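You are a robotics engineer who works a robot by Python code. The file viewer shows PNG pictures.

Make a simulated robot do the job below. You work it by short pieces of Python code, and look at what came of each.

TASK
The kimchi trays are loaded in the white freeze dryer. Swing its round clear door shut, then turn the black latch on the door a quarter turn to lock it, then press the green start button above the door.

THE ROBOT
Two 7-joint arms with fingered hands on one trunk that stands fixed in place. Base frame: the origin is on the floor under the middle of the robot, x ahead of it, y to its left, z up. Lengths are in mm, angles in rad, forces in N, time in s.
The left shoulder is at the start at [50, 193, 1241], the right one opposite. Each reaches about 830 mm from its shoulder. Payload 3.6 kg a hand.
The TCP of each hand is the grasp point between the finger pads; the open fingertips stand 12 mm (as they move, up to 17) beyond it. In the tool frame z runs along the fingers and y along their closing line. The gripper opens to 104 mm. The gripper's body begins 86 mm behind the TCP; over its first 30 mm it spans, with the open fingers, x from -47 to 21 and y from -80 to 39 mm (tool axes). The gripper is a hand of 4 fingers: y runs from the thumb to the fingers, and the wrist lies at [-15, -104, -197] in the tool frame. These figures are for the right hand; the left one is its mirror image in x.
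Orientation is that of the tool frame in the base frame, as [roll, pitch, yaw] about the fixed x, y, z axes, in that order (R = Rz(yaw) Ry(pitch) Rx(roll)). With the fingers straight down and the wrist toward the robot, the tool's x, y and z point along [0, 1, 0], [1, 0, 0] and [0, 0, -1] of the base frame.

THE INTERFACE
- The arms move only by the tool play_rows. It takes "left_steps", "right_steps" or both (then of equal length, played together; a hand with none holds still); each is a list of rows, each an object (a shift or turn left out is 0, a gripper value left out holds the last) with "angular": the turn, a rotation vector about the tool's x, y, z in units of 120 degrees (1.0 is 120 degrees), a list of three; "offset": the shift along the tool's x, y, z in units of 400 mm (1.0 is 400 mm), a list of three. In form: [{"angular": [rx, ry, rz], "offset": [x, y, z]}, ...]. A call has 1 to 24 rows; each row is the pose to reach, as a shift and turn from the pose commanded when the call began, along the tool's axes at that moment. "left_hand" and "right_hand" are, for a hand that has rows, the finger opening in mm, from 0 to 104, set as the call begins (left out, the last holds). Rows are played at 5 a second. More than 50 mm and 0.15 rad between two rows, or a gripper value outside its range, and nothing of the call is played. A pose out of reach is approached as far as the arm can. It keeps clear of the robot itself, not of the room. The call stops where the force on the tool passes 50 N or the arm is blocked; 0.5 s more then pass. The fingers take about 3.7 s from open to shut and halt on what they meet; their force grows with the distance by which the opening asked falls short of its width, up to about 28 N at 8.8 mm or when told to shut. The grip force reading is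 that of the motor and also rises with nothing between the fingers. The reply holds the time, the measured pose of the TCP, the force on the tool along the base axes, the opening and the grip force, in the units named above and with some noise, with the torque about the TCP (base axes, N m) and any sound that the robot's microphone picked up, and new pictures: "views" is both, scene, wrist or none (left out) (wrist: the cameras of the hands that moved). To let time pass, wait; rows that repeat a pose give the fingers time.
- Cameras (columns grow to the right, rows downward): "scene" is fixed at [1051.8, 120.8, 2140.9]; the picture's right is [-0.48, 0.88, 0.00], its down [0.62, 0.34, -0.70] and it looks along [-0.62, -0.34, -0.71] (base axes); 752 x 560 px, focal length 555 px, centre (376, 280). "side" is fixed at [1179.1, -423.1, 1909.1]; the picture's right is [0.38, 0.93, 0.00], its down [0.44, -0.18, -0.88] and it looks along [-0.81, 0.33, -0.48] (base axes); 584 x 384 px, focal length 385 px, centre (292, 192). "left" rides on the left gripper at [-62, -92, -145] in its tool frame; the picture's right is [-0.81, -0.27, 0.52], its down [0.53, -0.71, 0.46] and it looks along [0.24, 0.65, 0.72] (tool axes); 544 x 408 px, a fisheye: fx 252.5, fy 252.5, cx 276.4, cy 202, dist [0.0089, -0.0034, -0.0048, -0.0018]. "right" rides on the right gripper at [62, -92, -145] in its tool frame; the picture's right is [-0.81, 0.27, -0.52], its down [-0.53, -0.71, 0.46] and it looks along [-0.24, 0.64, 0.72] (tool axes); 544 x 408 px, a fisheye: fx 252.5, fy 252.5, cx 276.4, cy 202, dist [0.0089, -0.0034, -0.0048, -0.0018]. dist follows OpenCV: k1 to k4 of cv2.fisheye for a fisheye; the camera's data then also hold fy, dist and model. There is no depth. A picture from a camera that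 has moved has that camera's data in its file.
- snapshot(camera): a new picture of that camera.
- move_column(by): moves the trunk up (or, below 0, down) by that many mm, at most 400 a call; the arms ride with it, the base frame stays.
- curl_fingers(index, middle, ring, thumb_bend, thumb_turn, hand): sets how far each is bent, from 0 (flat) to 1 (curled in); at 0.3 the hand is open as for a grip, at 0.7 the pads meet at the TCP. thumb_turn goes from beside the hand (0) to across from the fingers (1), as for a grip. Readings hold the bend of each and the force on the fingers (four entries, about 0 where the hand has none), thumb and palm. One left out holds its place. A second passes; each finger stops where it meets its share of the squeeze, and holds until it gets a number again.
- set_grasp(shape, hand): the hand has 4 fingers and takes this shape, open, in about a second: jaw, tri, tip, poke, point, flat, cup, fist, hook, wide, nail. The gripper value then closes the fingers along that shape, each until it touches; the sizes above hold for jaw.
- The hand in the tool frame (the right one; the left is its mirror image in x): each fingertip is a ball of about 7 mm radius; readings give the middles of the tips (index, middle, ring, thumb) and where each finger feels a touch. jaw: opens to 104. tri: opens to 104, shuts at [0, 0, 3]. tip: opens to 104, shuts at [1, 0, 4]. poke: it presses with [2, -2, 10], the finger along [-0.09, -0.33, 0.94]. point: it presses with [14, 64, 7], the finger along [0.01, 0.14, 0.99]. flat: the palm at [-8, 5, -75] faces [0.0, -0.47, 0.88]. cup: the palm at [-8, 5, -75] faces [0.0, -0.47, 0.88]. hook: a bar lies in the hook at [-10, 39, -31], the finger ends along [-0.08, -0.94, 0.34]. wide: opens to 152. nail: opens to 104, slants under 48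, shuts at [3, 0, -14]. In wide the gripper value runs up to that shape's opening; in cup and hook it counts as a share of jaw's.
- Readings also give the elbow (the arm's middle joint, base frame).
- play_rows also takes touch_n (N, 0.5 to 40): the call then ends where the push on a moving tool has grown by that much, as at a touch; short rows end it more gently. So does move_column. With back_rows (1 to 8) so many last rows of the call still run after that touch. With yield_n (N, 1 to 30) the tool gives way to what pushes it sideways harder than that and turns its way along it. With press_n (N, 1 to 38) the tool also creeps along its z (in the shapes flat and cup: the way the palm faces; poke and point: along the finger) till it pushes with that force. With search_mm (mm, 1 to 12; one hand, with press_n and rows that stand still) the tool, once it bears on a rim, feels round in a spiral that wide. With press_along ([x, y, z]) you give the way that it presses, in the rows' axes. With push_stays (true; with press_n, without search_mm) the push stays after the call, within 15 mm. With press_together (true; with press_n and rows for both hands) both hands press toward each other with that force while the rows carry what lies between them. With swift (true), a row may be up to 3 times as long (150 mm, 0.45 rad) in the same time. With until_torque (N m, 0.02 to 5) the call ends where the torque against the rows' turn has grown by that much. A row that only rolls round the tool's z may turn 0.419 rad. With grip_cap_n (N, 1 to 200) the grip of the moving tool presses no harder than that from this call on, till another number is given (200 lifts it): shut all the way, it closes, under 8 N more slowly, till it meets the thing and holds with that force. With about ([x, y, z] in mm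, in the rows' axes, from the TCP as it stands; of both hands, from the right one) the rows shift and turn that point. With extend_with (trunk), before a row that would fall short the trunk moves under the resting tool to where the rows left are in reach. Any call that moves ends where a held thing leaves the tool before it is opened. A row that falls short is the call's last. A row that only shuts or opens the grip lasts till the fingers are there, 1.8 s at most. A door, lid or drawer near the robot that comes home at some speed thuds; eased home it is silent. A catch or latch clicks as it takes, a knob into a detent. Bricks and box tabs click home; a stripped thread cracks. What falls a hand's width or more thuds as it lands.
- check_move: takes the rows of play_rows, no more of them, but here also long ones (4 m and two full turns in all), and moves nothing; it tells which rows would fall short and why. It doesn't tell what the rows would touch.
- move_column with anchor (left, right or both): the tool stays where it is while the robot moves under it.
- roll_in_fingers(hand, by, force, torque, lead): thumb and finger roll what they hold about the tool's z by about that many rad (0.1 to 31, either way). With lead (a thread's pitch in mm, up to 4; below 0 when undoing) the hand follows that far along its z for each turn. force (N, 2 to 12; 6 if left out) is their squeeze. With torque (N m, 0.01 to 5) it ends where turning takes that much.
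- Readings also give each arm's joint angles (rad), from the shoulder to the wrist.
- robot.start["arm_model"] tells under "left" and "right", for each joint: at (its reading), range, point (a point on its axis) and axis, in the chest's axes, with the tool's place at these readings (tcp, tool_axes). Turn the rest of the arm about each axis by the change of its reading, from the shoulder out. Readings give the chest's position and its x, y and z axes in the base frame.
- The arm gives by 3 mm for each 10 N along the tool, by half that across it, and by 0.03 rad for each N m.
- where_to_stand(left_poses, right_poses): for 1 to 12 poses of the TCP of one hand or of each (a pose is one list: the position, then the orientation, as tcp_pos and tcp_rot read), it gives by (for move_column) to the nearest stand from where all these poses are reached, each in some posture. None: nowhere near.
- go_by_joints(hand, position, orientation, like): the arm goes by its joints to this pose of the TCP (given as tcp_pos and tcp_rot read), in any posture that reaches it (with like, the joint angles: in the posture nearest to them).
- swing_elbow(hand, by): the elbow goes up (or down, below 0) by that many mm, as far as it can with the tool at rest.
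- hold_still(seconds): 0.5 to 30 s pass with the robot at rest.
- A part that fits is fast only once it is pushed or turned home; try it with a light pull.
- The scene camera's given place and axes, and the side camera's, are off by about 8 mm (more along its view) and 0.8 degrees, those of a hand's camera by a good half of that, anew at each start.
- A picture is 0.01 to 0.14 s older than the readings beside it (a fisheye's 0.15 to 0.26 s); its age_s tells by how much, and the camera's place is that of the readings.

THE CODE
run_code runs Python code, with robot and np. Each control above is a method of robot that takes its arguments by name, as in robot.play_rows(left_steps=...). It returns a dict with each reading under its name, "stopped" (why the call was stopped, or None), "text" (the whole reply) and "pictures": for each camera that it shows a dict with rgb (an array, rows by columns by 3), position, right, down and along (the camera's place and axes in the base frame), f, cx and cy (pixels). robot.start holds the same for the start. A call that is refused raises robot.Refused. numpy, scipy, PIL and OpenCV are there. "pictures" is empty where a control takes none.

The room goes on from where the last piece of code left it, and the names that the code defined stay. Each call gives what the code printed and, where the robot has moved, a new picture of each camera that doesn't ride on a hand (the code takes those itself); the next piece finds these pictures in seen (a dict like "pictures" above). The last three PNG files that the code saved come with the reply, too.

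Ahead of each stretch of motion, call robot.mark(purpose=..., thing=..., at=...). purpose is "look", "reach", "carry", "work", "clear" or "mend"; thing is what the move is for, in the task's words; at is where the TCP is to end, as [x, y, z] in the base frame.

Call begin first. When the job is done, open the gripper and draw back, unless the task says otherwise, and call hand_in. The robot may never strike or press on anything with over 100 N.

Request:
begin()

```text
The code runs in /workdir/runs/start0.
clock: 0.0
left_tcp_pos: [447.6, 193.9, 1475.4]
left_tcp_rot: [-3.14, 0.004, 1.571]
left_ft_force: [0.7, -0.3, 0.6]
left_torque: [0.0, -0.01, 0.03]
left_finger_gap: 103.5
left_grasp_force: 0.0
left_shape: jaw
left_bend: [0.3, 0.3, 0.3, 0.3, 0.97]
left_finger forces: [0.1, 0.0, 0.1, 0.1, 0.1, 0.1]
left_fingertips: [[-6.5, 58.6, 2.8], [10.9, 58.7, 4.1], [27.7, 60.4, -0.1], [0.9, -59.3, 2.1]]
left_joint angles: [2.723, 0.6, -1.236, 1.246, -1.587, 2.002, -2.477]
left_elbow: [234.0, 343.7, 1439.4]
right_tcp_pos: [361.2, -192.7, 1475.0]
right_tcp_rot: [-3.141, 0.0, 1.569]
right_ft_force: [-0.3, -0.5, 0.5]
right_torque: [-0.01, 0.0, 0.01]
right_finger_gap: 103.6
right_grasp_force: 0.1
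right_shape: jaw
right_bend: [0.3, 0.3, 0.3, 0.3, 0.97]
right_finger forces: [0.0, 0.0, 0.0, 0.0, 0.0, 0.0]
right_fingertips: [[6.6, 58.3, 2.5], [-11.1, 58.8, 4.1], [-27.8, 58.4, -0.1], [-0.5, -59.5, 2.3]]
right_joint angles: [0.29, 2.482, 0.981, 1.501, 2.204, -1.628, 0.66]
right_elbow: [84.3, -365.3, 1498.1]
trunk travel left (down, up): [-468.0, 68.0]
chest position: [30.0, -0.2, 1248.5]
chest axes: [[0.935, 0.0, -0.3546], [0.0, 1.0, 0.0], [0.3546, 0.0, 0.935]]
at 0 s; pictures: scene, side
```

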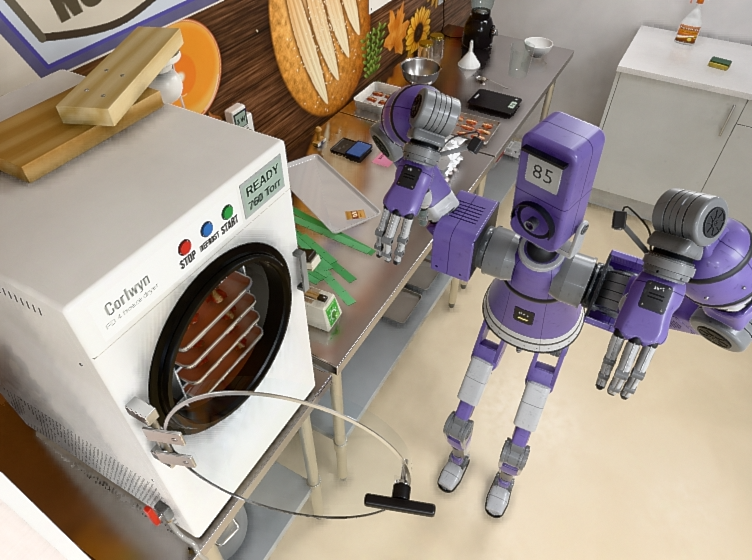

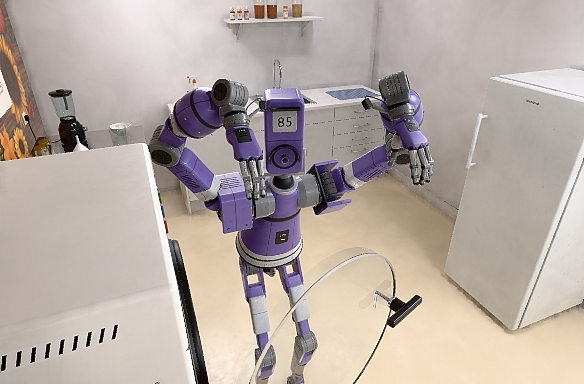

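```python
from PIL import Image
import cv2, json
print(robot.start.keys())
print(json.dumps(robot.start['arm_model'], default=lambda o: np.asarray(o).tolist()))
P={}
for c in ['scene','side','left','right']:
    r=robot.snapshot(camera=c)
    P[c]=r['pictures'][c]
    print(c,{k:v for k,v in P[c].items() if k!='rgb'})
def save(p,name,box=None,s=2):
    im=Image.fromarray(np.asarray(p['rgb']).astype('uint8'))
    if box: im=im.crop(box)
    im=im.resize((int(im.width*s),int(im.height*s)),Image.LANCZOS); im.save(name)
save(P['scene'],'a.png',s=2)
save(P['left'],'b.png',s=2)
save(P['right'],'c.png',s=2)
```

```text
dict_keys(['stopped', 'text', 'clock', 'left_tcp_pos', 'left_tcp_rot', 'left_ft_force', 'left_torque', 'left_finger_gap', 'left_grasp_force', 'left_shape', 'left_bend', 'left_finger forces', 'left_fingertips', 'left_joint angles', 'left_elbow', 'right_tcp_pos', 'right_tcp_rot', 'right_ft_force', 'right_torque', 'right_finger_gap', 'right_grasp_force', 'right_shape', 'right_bend', 'right_finger forces', 'right_fingertips', 'right_joint angles', 'right_elbow', 'trunk travel left (down, up)', 'chest position', 'chest axes', 'pictures', 'arm_model'])
{"left": {"at": [2.72271, 0.5997, -1.23622, 1.24669, -1.58685, 2.00242, -2.4768], "range": [[-1.15192, 2.96706], [-0.40143, 2.56563], [-2.56563, 2.56563], [0.03491, 2.51327], [-2.86234, 2.86234], [-2.00713, 2.00713], [-3.00197, 3.00197]], "point": [[20.0, 124.6, 0.0], [20.0, 192.6, 0.0], [51.4, 245.4, 70.6], [122.3, 346.0, 253.4], [134.9, 317.3, 344.8], [140.4, 207.7, 507.1], [186.9, 207.7, 477.7]], "axis": [[0.0, -1.0, 0.0], [-0.9136, 0.0, 0.4067], [-0.3357, -0.5644, -0.7542], [0.9383, -0.271, -0.2148], [-0.0281, 0.5594, -0.8284], [0.3296, 0.7876, 0.5207], [-0.8454, 0.0007, 0.5342]], "slides": [false, false, false, false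, false, false, false], "tcp": [307.9, 192.5, 359.5], "tool_axes": [[0.0002, 1.0, -0.0011], [0.9354, 0.0002, 0.3537], [0.3537, -0.0011, -0.9354]]}, "right": {"at": [0.28903, 2.48151, 0.98053, 1.50046, 2.20453, -1.62874, 0.66026], "range": [[-1.15192, 2.96706], [-0.40143, 2.56563], [-2.56563, 2.56563], [0.03491, 2.51327], [-2.86234, 2.86234], [-2.00713, 2.00713], [-3.00197, 3.00197]], "point": [[20.0, -124.6, 0.0], [20.0, -192.6, 0.0], [-1.1, -250.0, 70.9], [-38.9, -364.8, 255.1], [-12.0, -327.6, 340.2], [60.7, -207.8, 477.0], [107.3, -207.9, 447.7]], "axis": [[0.0, -1.0, 0.0], [-0.9585, 0.0, -0.285], [-0.2251, -0.6132, 0.7572], [-0.8936, 0.4396, 0.0903], [0.3715, 0.6116, 0.6986], [0.3262, -0.7904, 0.5185], [0.8463, -0.0002, -0.5328]], "slides": [false, false, false, false, false, false, false], "tcp": [228.4, -192.9, 329.7], "tool_axes": [[0.0006, 1.0, 0.0007], [0.9348, -0.0008, 0.3552], [0.3552, 0.0004, -0.9348]]}}
scene {'position': array([1051.8,  120.8, 2140.9]), 'right': array([-0.4796,  0.8775,  0.    ]), 'down': array([ 0.6235,  0.3408, -0.7036]), 'along': array([-0.6174, -0.3375, -0.7106]), 'f': 554.7, 'cx': 376.0, 'cy': 280.0, 'age_s': 0.031}
side {'position': array([1179.1, -423.1, 1909.1]), 'right': array([0.3797, 0.9251, 0.    ]), 'down': array([ 0.4415, -0.1812, -0.8788]), 'along': array([-0.8129,  0.3337, -0.4773]), 'f': 385.2, 'cx': 292.0, 'cy': 192.0, 'age_s': 0.044}
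left {'position': array([ 355.7,  130. , 1622.1]), 'right': array([-0.2737, -0.8112, -0.5168]), 'down': array([-0.7154,  0.5308, -0.4544]), 'along': array([ 0.6429,  0.2453, -0.7256]), 'f': 252.5, 'cx': 276.4, 'cy': 202.0, 'fy': 252.5, 'dist': array([ 0.0089, -0.0034, -0.0048, -0.0018]), 'model': 'fisheye', 'age_s': 0.2}
right {'position': array([ 270.2, -129.7, 1620.4]), 'right': array([ 0.274 , -0.8099,  0.5187]), 'down': array([-0.7128, -0.533 , -0.4557]), 'along': array([ 0.6456, -0.2449, -0.7234]), 'f': 252.5, 'cx': 276.4, 'cy': 202.0, 'fy': 252.5, 'dist': array([ 0.0089, -0.0034, -0.0048, -0.0018]), 'model': 'fisheye', 'age_s': 0.232}
at 0 s; pictures: a.png, b.png, c.png
```

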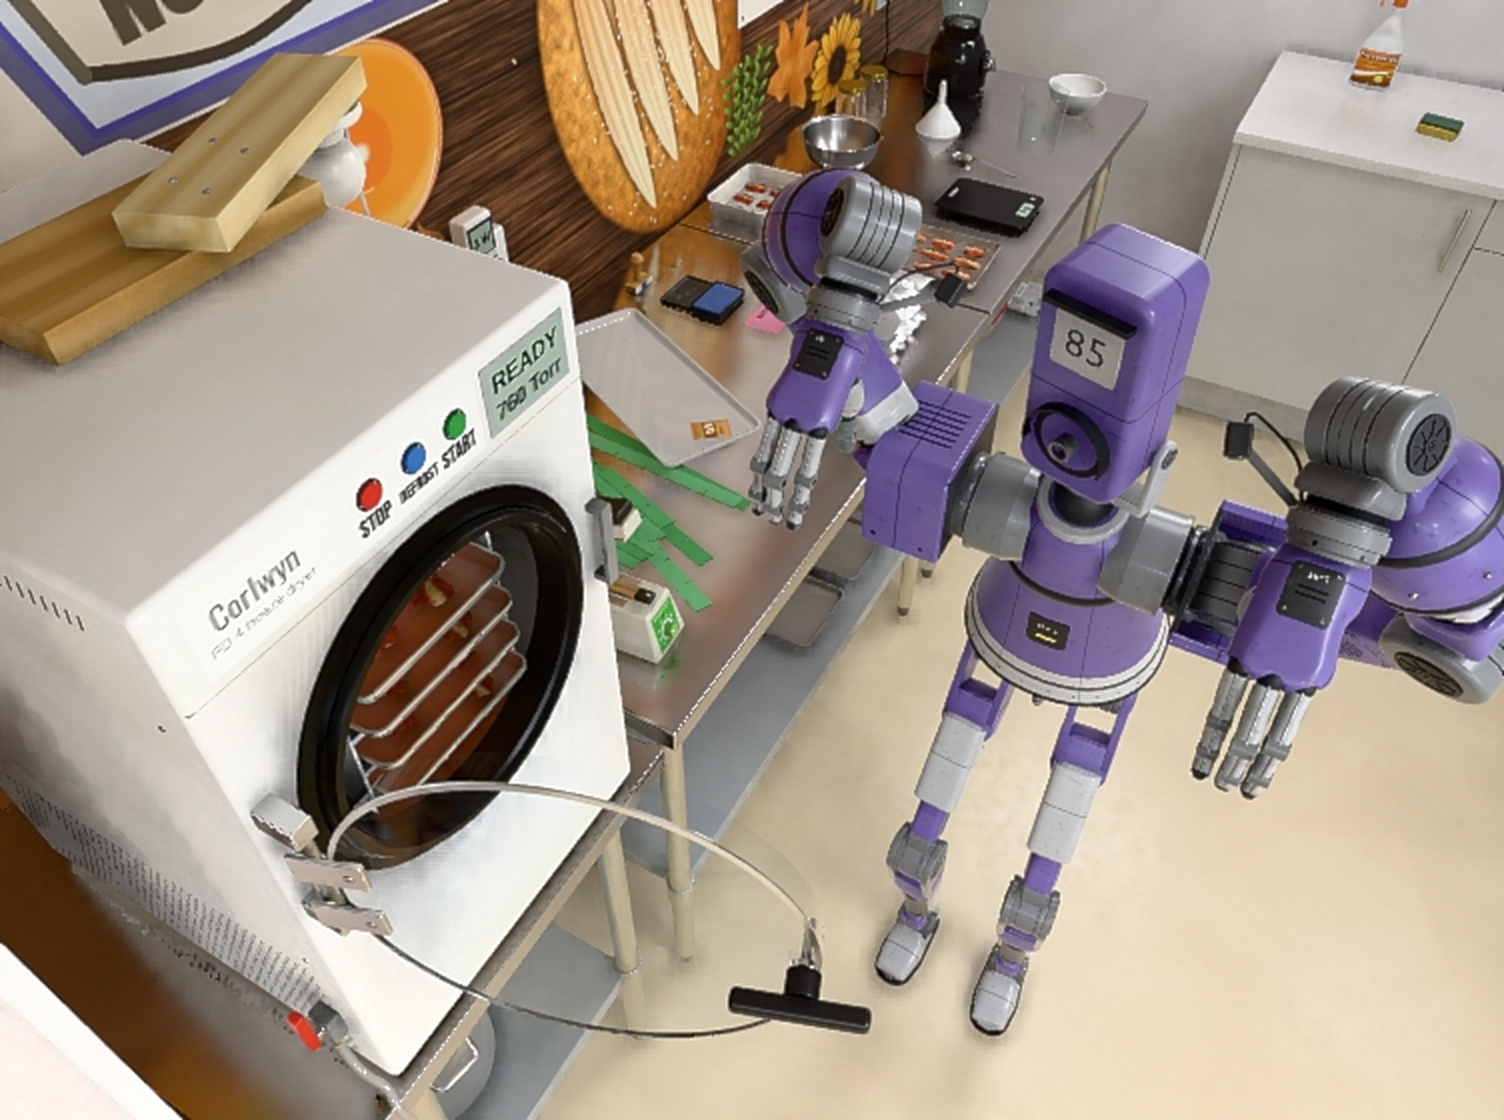

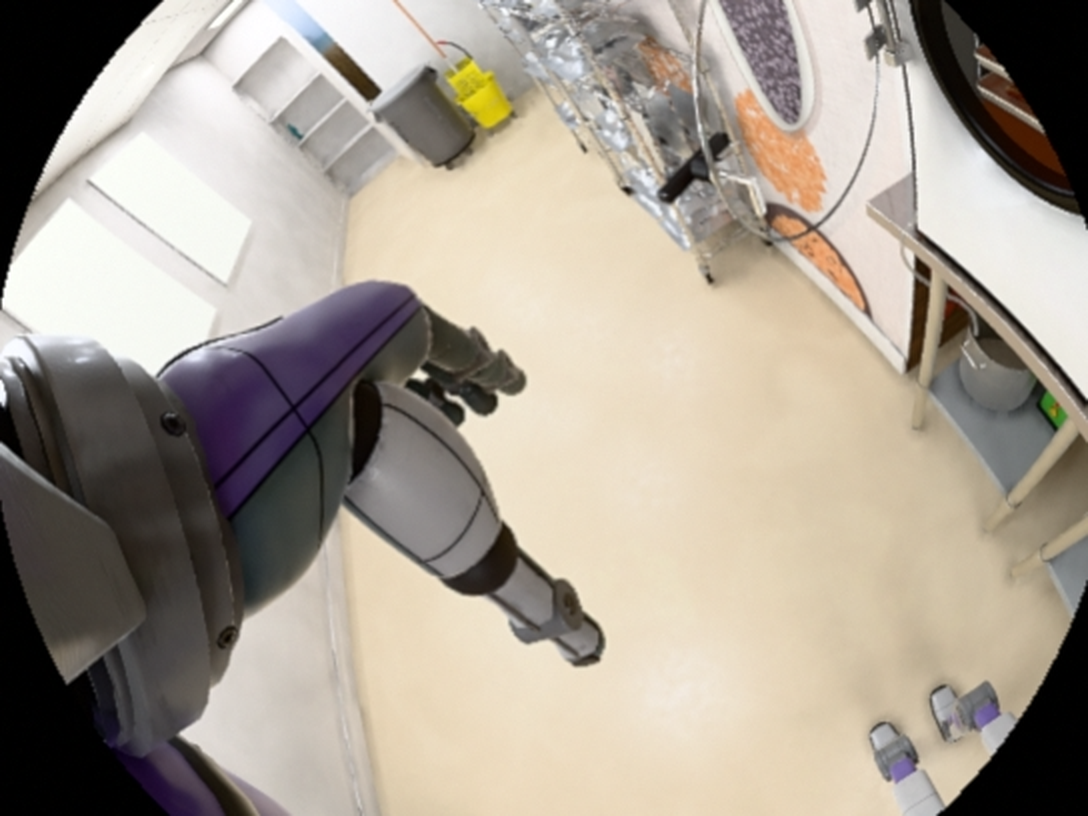

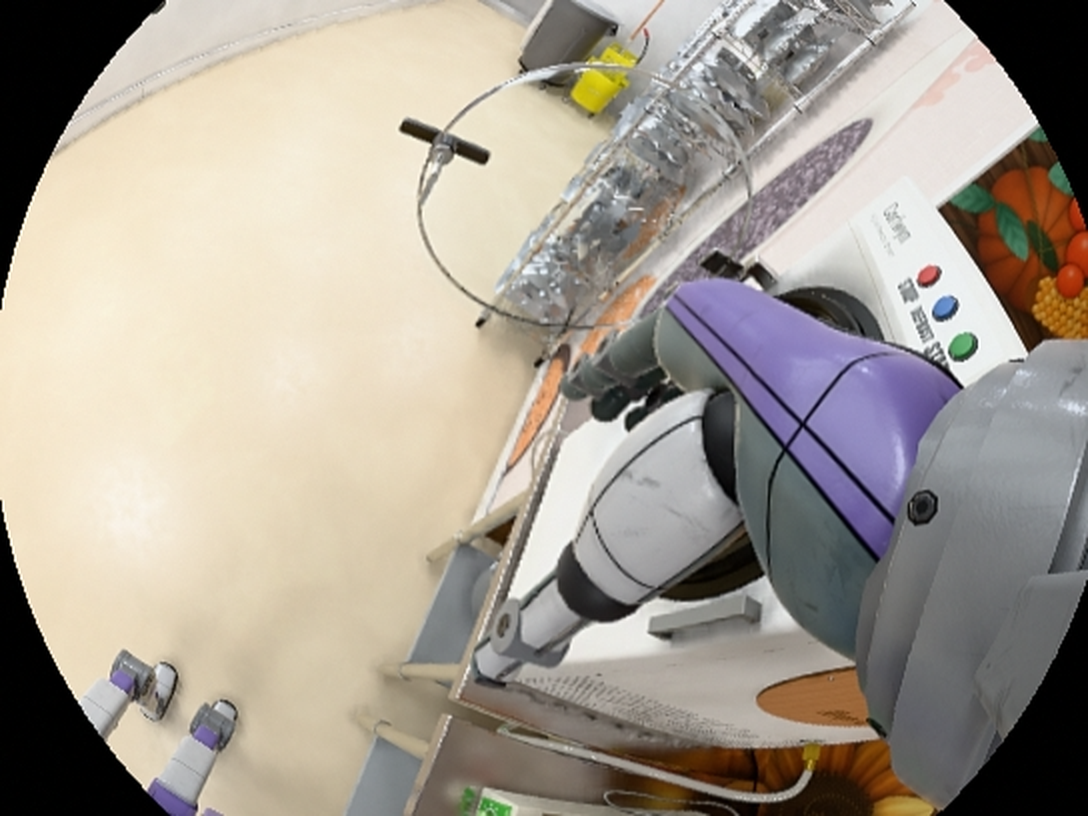

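```python
from PIL import ImageDraw
def crop(p,name,box,s=5,step=20):
    im=Image.fromarray(np.asarray(p['rgb']).astype('uint8')).crop(box)
    im=im.resize((int(im.width*s),int(im.height*s)),Image.BICUBIC)
    d=ImageDraw.Draw(im)
    for x in range((box[0]//step+1)*step,box[2],step):
        X=(x-box[0])*s; d.line([(X,0),(X,10)],fill=(255,0,0)); d.text((X+2,10),str(x),fill=(255,0,0))
        for y in range((box[1]//step+1)*step,box[3],step):
            Y=(y-box[1])*s; d.ellipse([X-1,Y-1,X+1,Y+1],fill=(255,0,0))
    for y in range((box[1]//step+1)*step,box[3],step):
        Y=(y-box[1])*s; d.line([(0,Y),(10,Y)],fill=(255,0,0)); d.text((12,Y-5),str(y),fill=(255,0,0))
    im.save(name)
crop(P['scene'],'a.png',(110,360,450,550),s=4.5)
crop(P['side'],'b.png',(140,170,440,384),s=5)
crop(P['scene'],'c.png',(140,130,340,400),s=4.5)
```

```text
at 0 s; pictures: a.png, b.png, c.png
```

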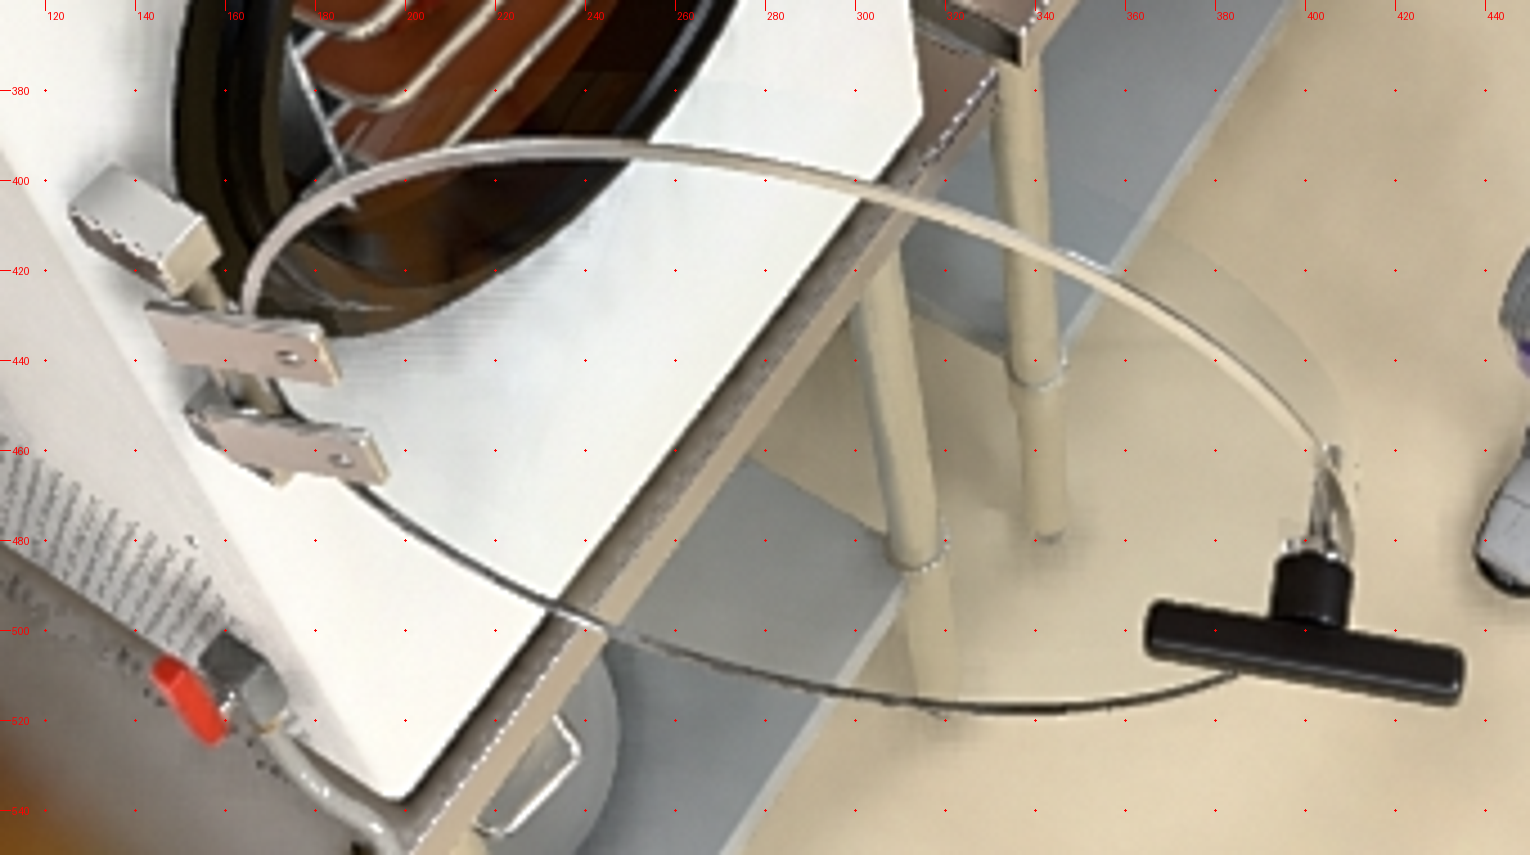

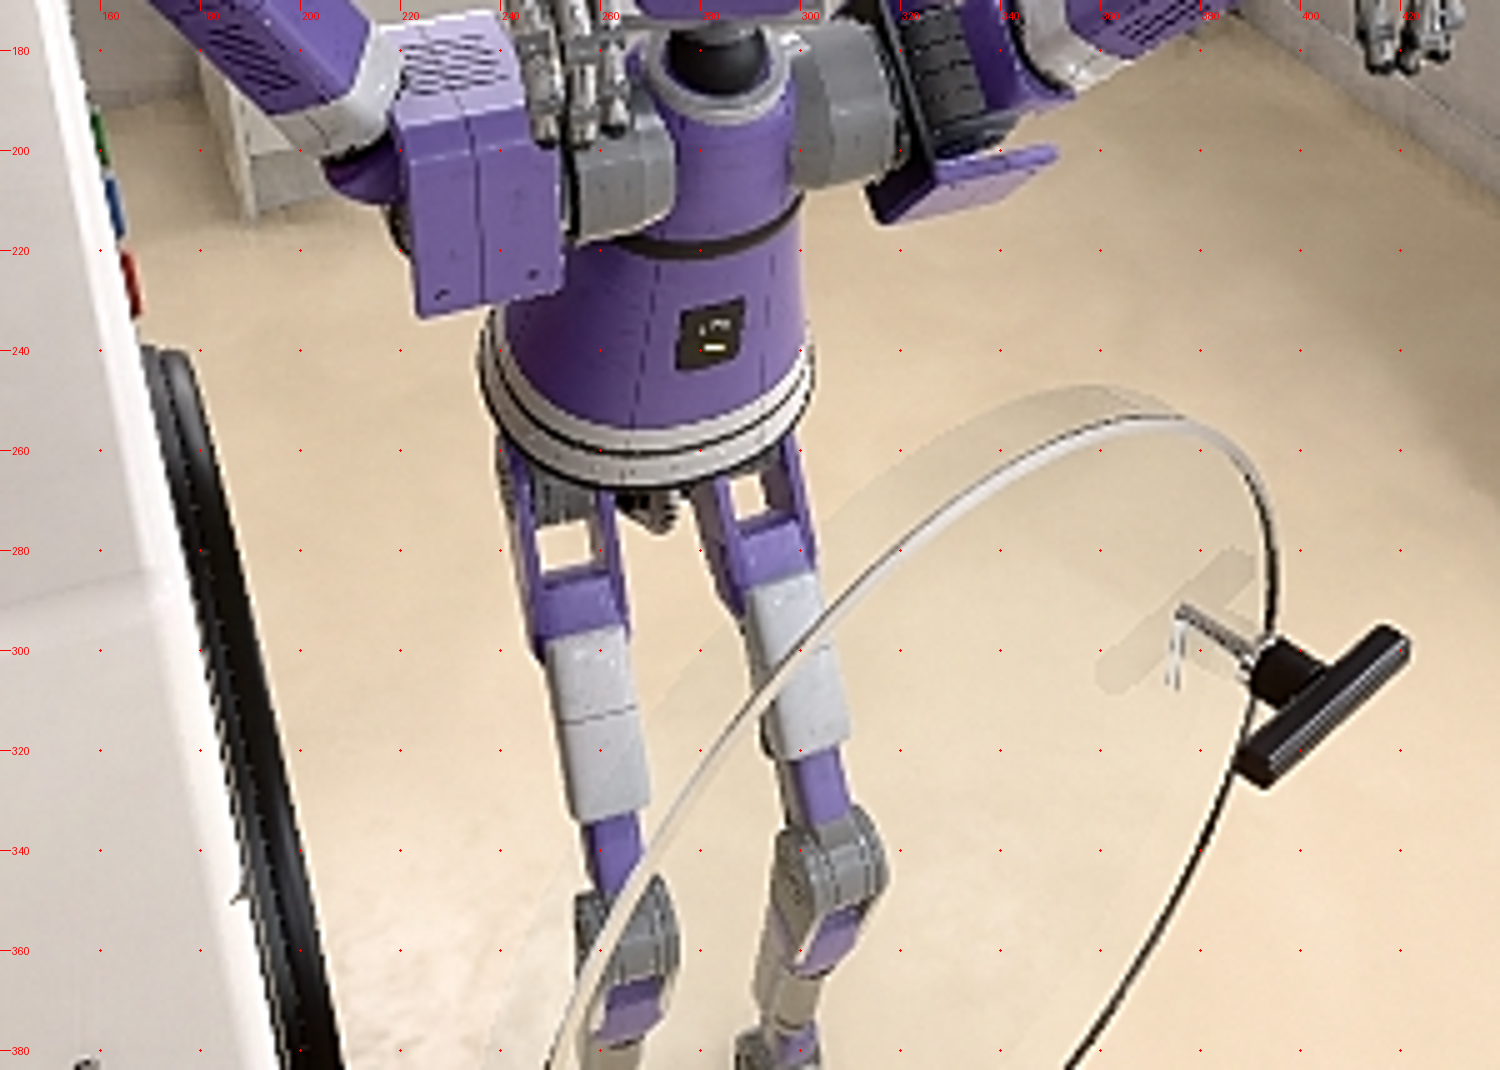

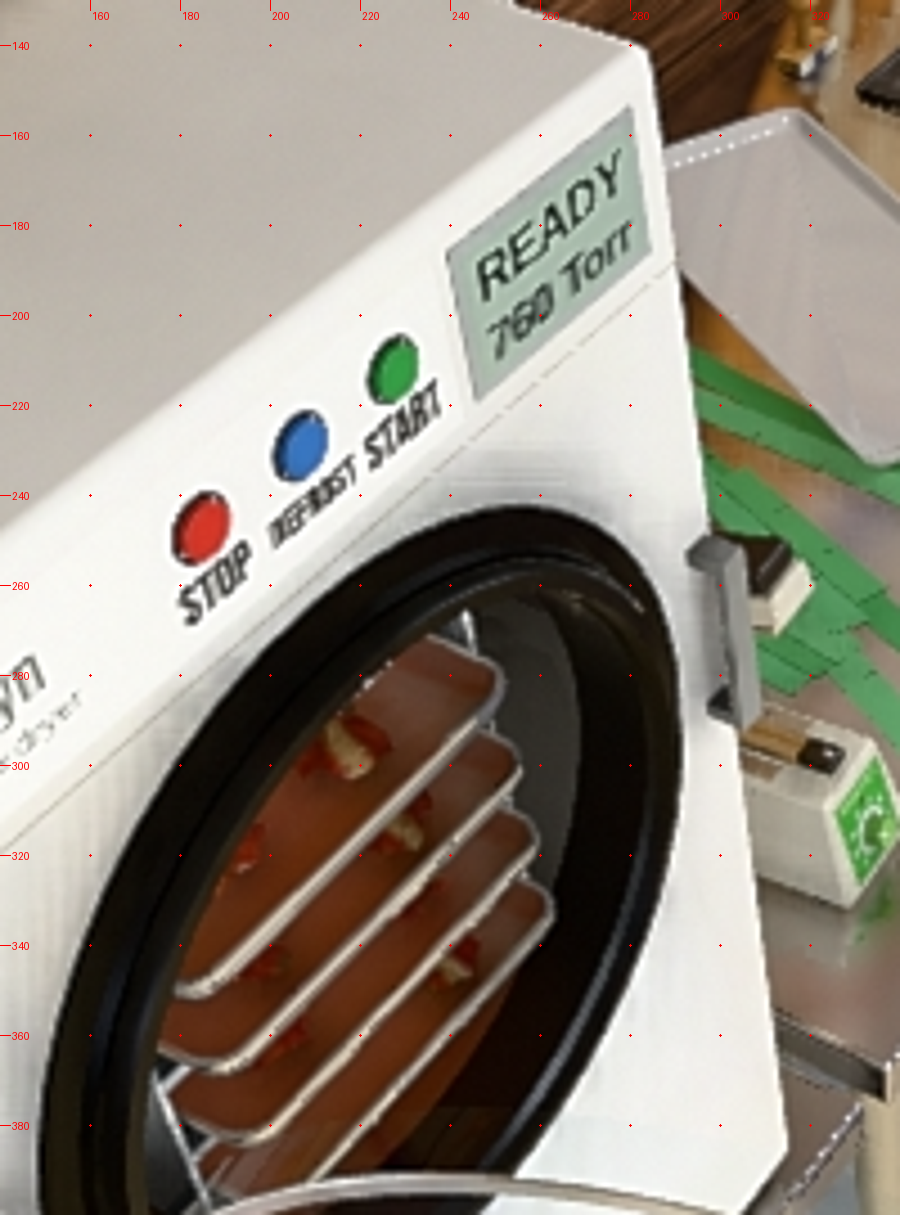

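```python
crop(P['left'],'a.png',(310,0,544,160),s=6)
crop(P['right'],'b.png',(180,15,400,180),s=6)
crop(P['right'],'c.png',(300,70,544,340),s=4.5)
```

```text
at 0 s; pictures: a.png, b.png, c.png
```

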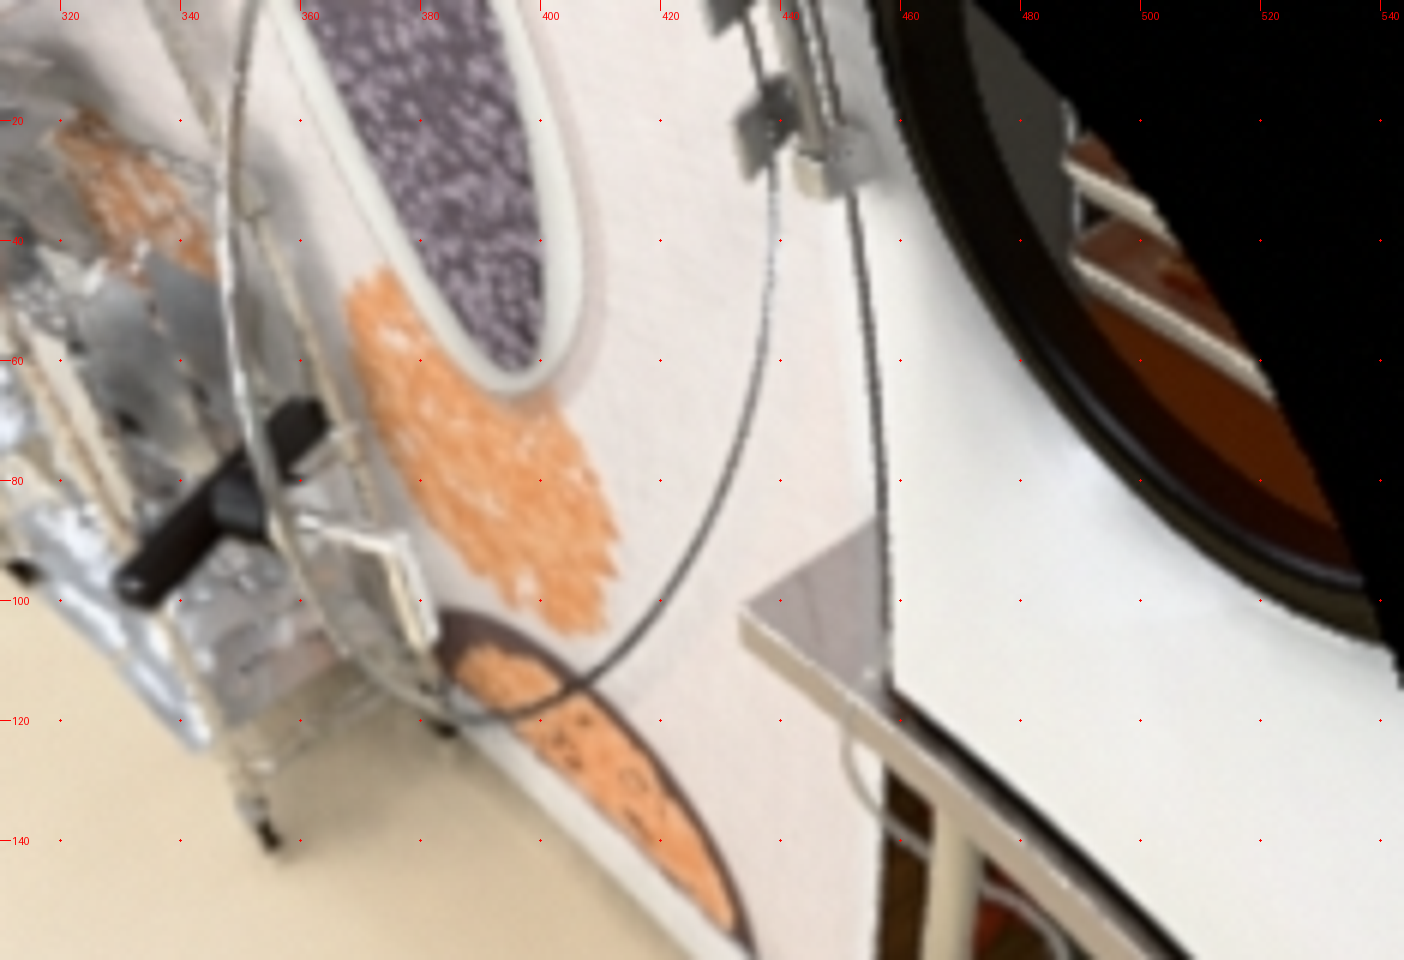

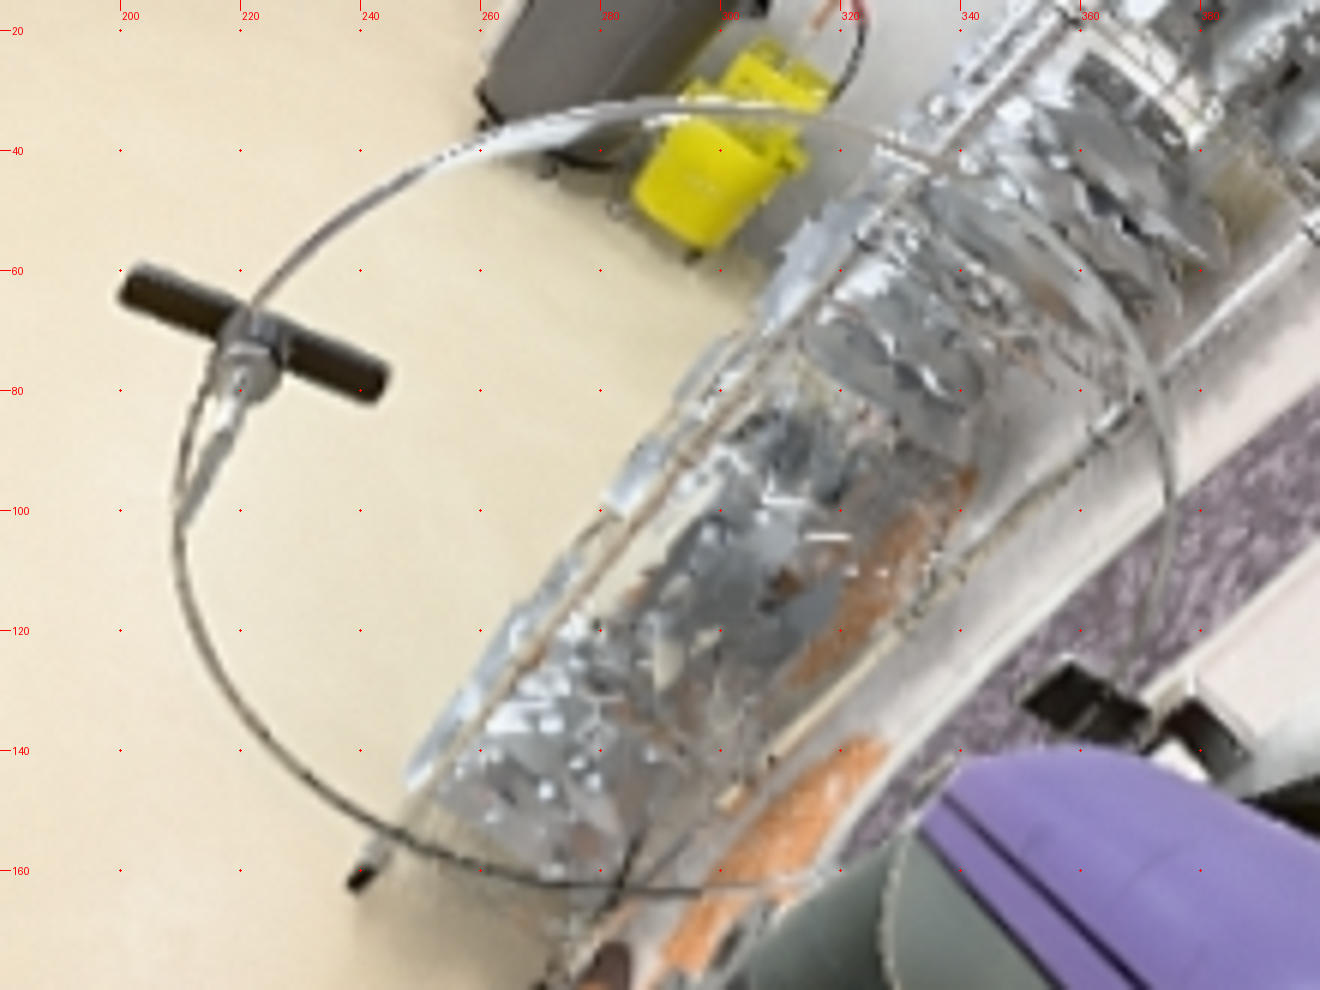

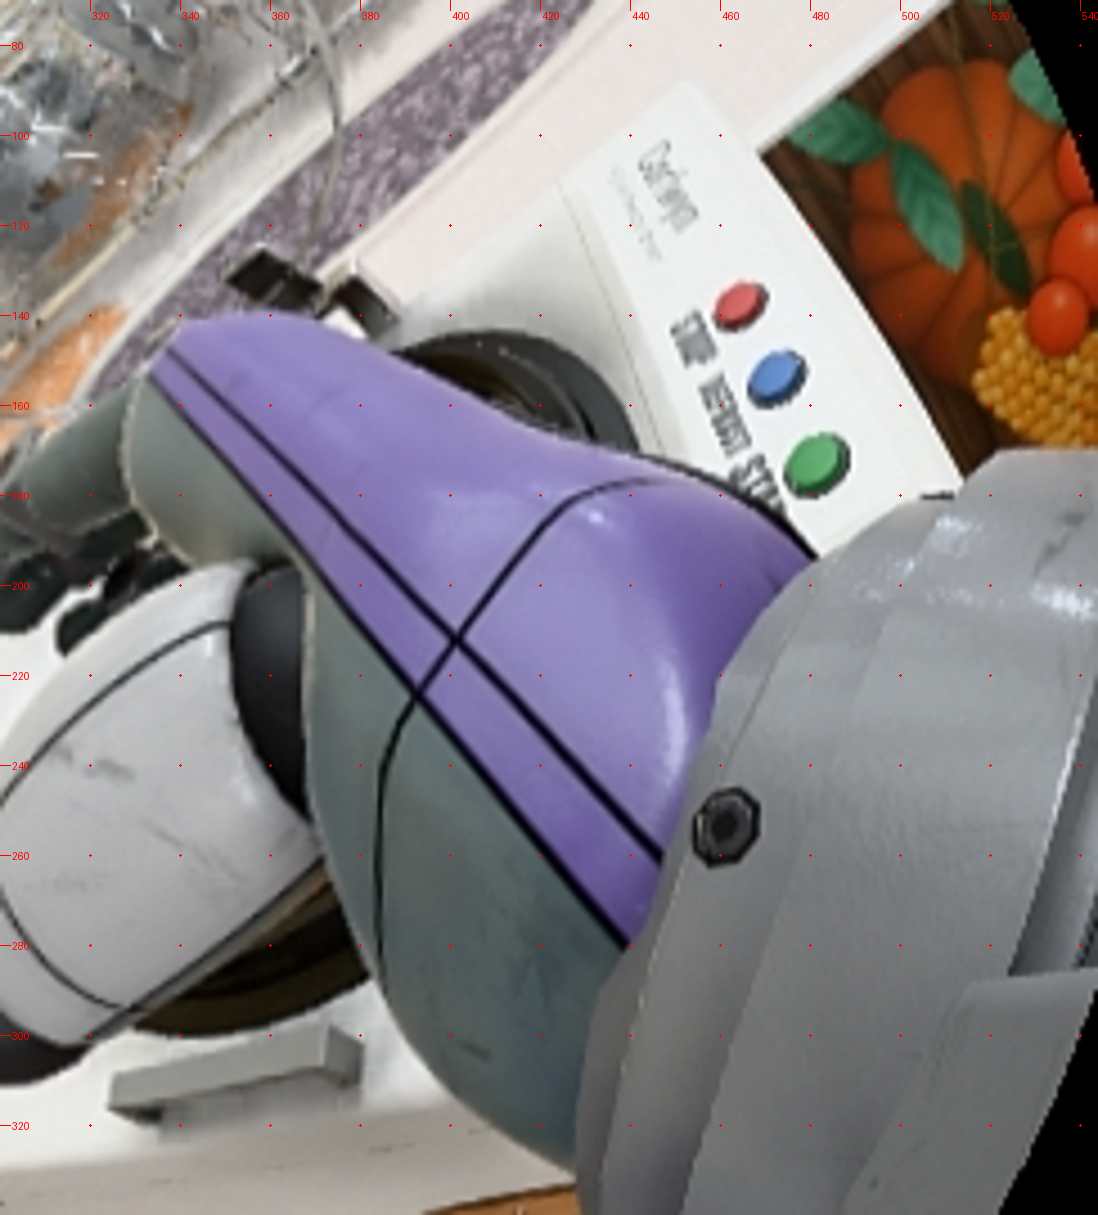

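```python
from scipy.spatial.transform import Rotation as Rot
from scipy.optimize import least_squares
np.set_printoptions(precision=3,suppress=True,linewidth=150)
def axes(p): return np.array([p['right'],p['down'],p['along']]).T
def ray(p,uv):
    x=(uv[0]-p['cx'])/p['f']; y=(uv[1]-p['cy'])/p['f']
    if p.get('model')=='fisheye':
        td=np.hypot(x,y); k=p['dist']; t=td
        for _ in range(30): t=td/(1+k[0]*t**2+k[1]*t**4+k[2]*t**6+k[3]*t**8)
        d=np.array([x/td*np.sin(t),y/td*np.sin(t),np.cos(t)])
    else: d=np.array([x,y,1.])
    d=axes(p)@d
    return np.array(p['position'],float),d/np.linalg.norm(d)
def proj(p,X):
    X=np.asarray(X,float)
    c=(X-p['position'])@axes(p)
    if p.get('model')=='fisheye':
        r=np.hypot(c[...,0],c[...,1]); t=np.arctan2(r,c[...,2]); k=p['dist']
        td=t*(1+k[0]*t**2+k[1]*t**4+k[2]*t**6+k[3]*t**8)
        return np.stack([p['cx']+p['f']*td*c[...,0]/r,p['cy']+p['f']*td*c[...,1]/r],-1)
    return np.stack([p['cx']+p['f']*c[...,0]/c[...,2],p['cy']+p['f']*c[...,1]/c[...,2]],-1)
def tri(obs):
    A=np.zeros((3,3));b=np.zeros(3)
    for p,uv in obs:
        o,d=ray(p,uv);M=np.eye(3)-np.outer(d,d);A+=M;b+=M@o
    X=np.linalg.solve(A,b)
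    return X,[np.round(proj(p,X)-uv,1) for p,uv in obs]
F={
'barOut':{'scene':(434.5,510.5),'side':(419.5,298),'left':(332,98.5),'right':(201.5,62)},
'barIn':{'scene':(365,499.5),'side':(390,324.5),'left':(362.5,68.5),'right':(244,79)},
'green':{'scene':(227.7,212),'side':(160.5,197),'right':(481,173)},
'blue':{'scene':(207.3,229),'side':(164,212),'right':(472.2,154)},
'red':{'scene':(185.2,247.3),'side':(167.5,227),'right':(464.2,137.7)},
'camRoot':{'scene':(405.5,460),'side':(376,292),'left':(376,90.5),'right':(218.5,82)},
'botL':{'scene':(198.5,538),'left':(458.5,114.5)},
'topL':{'scene':(62,311),'side':(169,284),'right':(453,88)},
'keeperTop':{'scene':(303,251.5),'right':(373,302)},
'keeperBot':{'scene':(306,291),'right':(324.5,312)},
'botR':{'scene':(315,386),'right':(248,339)},
}
for k,v in F.items():
    print(k,*tri([(P[c],uv) for c,uv in v.items()]))
S=robot.start
def Rm(rpy): return Rot.from_euler('xyz',rpy).as_matrix()
def overlay(p,pts,name,box,s=5,lines=[]):
    crop(p,name,box,s); im=Image.open(name); d=ImageDraw.Draw(im)
    for X in pts:
        u=(proj(p,X)-box[:2])*s; d.ellipse([u[0]-4,u[1]-4,u[0]+4,u[1]+4],outline=(0,255,0),width=2)
    for L in lines:
        u=(proj(p,L)-box[:2])*s; d.line([tuple(a) for a in u],fill=(0,200,255),width=1)
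    im.save(name)
tips={h:np.array(S[h+'_tcp_pos'])+np.array(S[h+'_fingertips'])@Rm(S[h+'_tcp_rot']).T for h in ['left','right']}
allt=np.vstack(list(tips.values()))
overlay(P['scene'],allt,'a.png',(360,200,680,420),s=4.5)
overlay(P['side'],allt,'b.png',(220,130,450,220),s=6.5)
overlay(P['left'],tips['left'],'l.png',(180,150,330,350),s=4.5)
overlay(P['right'],tips['right'],'r.png',(220,150,370,350),s=4.5)
def hcat(names,out):
    ims=[Image.open(n) for n in names]; W=sum(i.width for i in ims);H=max(i.height for i in ims)
    o=Image.new('RGB',(W,H));x=0
    for i in ims: o.paste(i,(x,0));x+=i.width
    import os
    for n in names: os.remove(n)
    o.save(out)
hcat(['l.png','r.png'],'c.png')
```

```text
barOut [ 732.007   43.714 1344.113] [array([1.7, 4.8]), array([ 0.5, -1.2]), array([ 5.5, -0.7]), array([-0.4, -1.7])]
barIn [ 766.673  -50.676 1342.852] [array([1.5, 5.8]), array([ 1.2, -1.6]), array([ 5.6, -1.6]), array([-0.7, -1. ])]
green [ 559.601 -414.162 1590.572] [array([0.4, 3.4]), array([-1.2, -2.2]), array([0.6, 0.4])]
blue [ 607.781 -414.574 1589.832] [array([0.4, 4.1]), array([-1.9, -3.3]), array([-0. ,  0.3])]
red [ 656.107 -414.657 1590.561] [array([0.4, 4.2]), array([-2.2, -3.5]), array([-0. ,  0.2])]
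camRoot [ 685.568  -25.557 1347.416] [array([1.7, 5.1]), array([ 2.6, -2.2]), array([ 5.5, -3. ]), array([-0.6,  1.5])]
botL [ 852.209 -405.557  919.699] [array([3.7, 5.6]), array([ 2.8, -2. ])]
topL [ 844.485 -425.222 1633.181] [array([1.1, 3.5]), array([-0.3, -1.1]), array([1.4, 0.3])]
keeperTop [ 410.881 -391.852 1400.693] [array([0.8, 1.4]), array([2.1, 0.6])]
keeperBot [ 415.163 -393.925 1292.212] [array([0.6, 0.7]), array([1.1, 0.3])]
botR [ 392.623 -435.088  895.018] [array([-3.3, -2.5]), array([-3.5, -1.2])]
at 0 s; pictures: a.png, b.png, c.png
```

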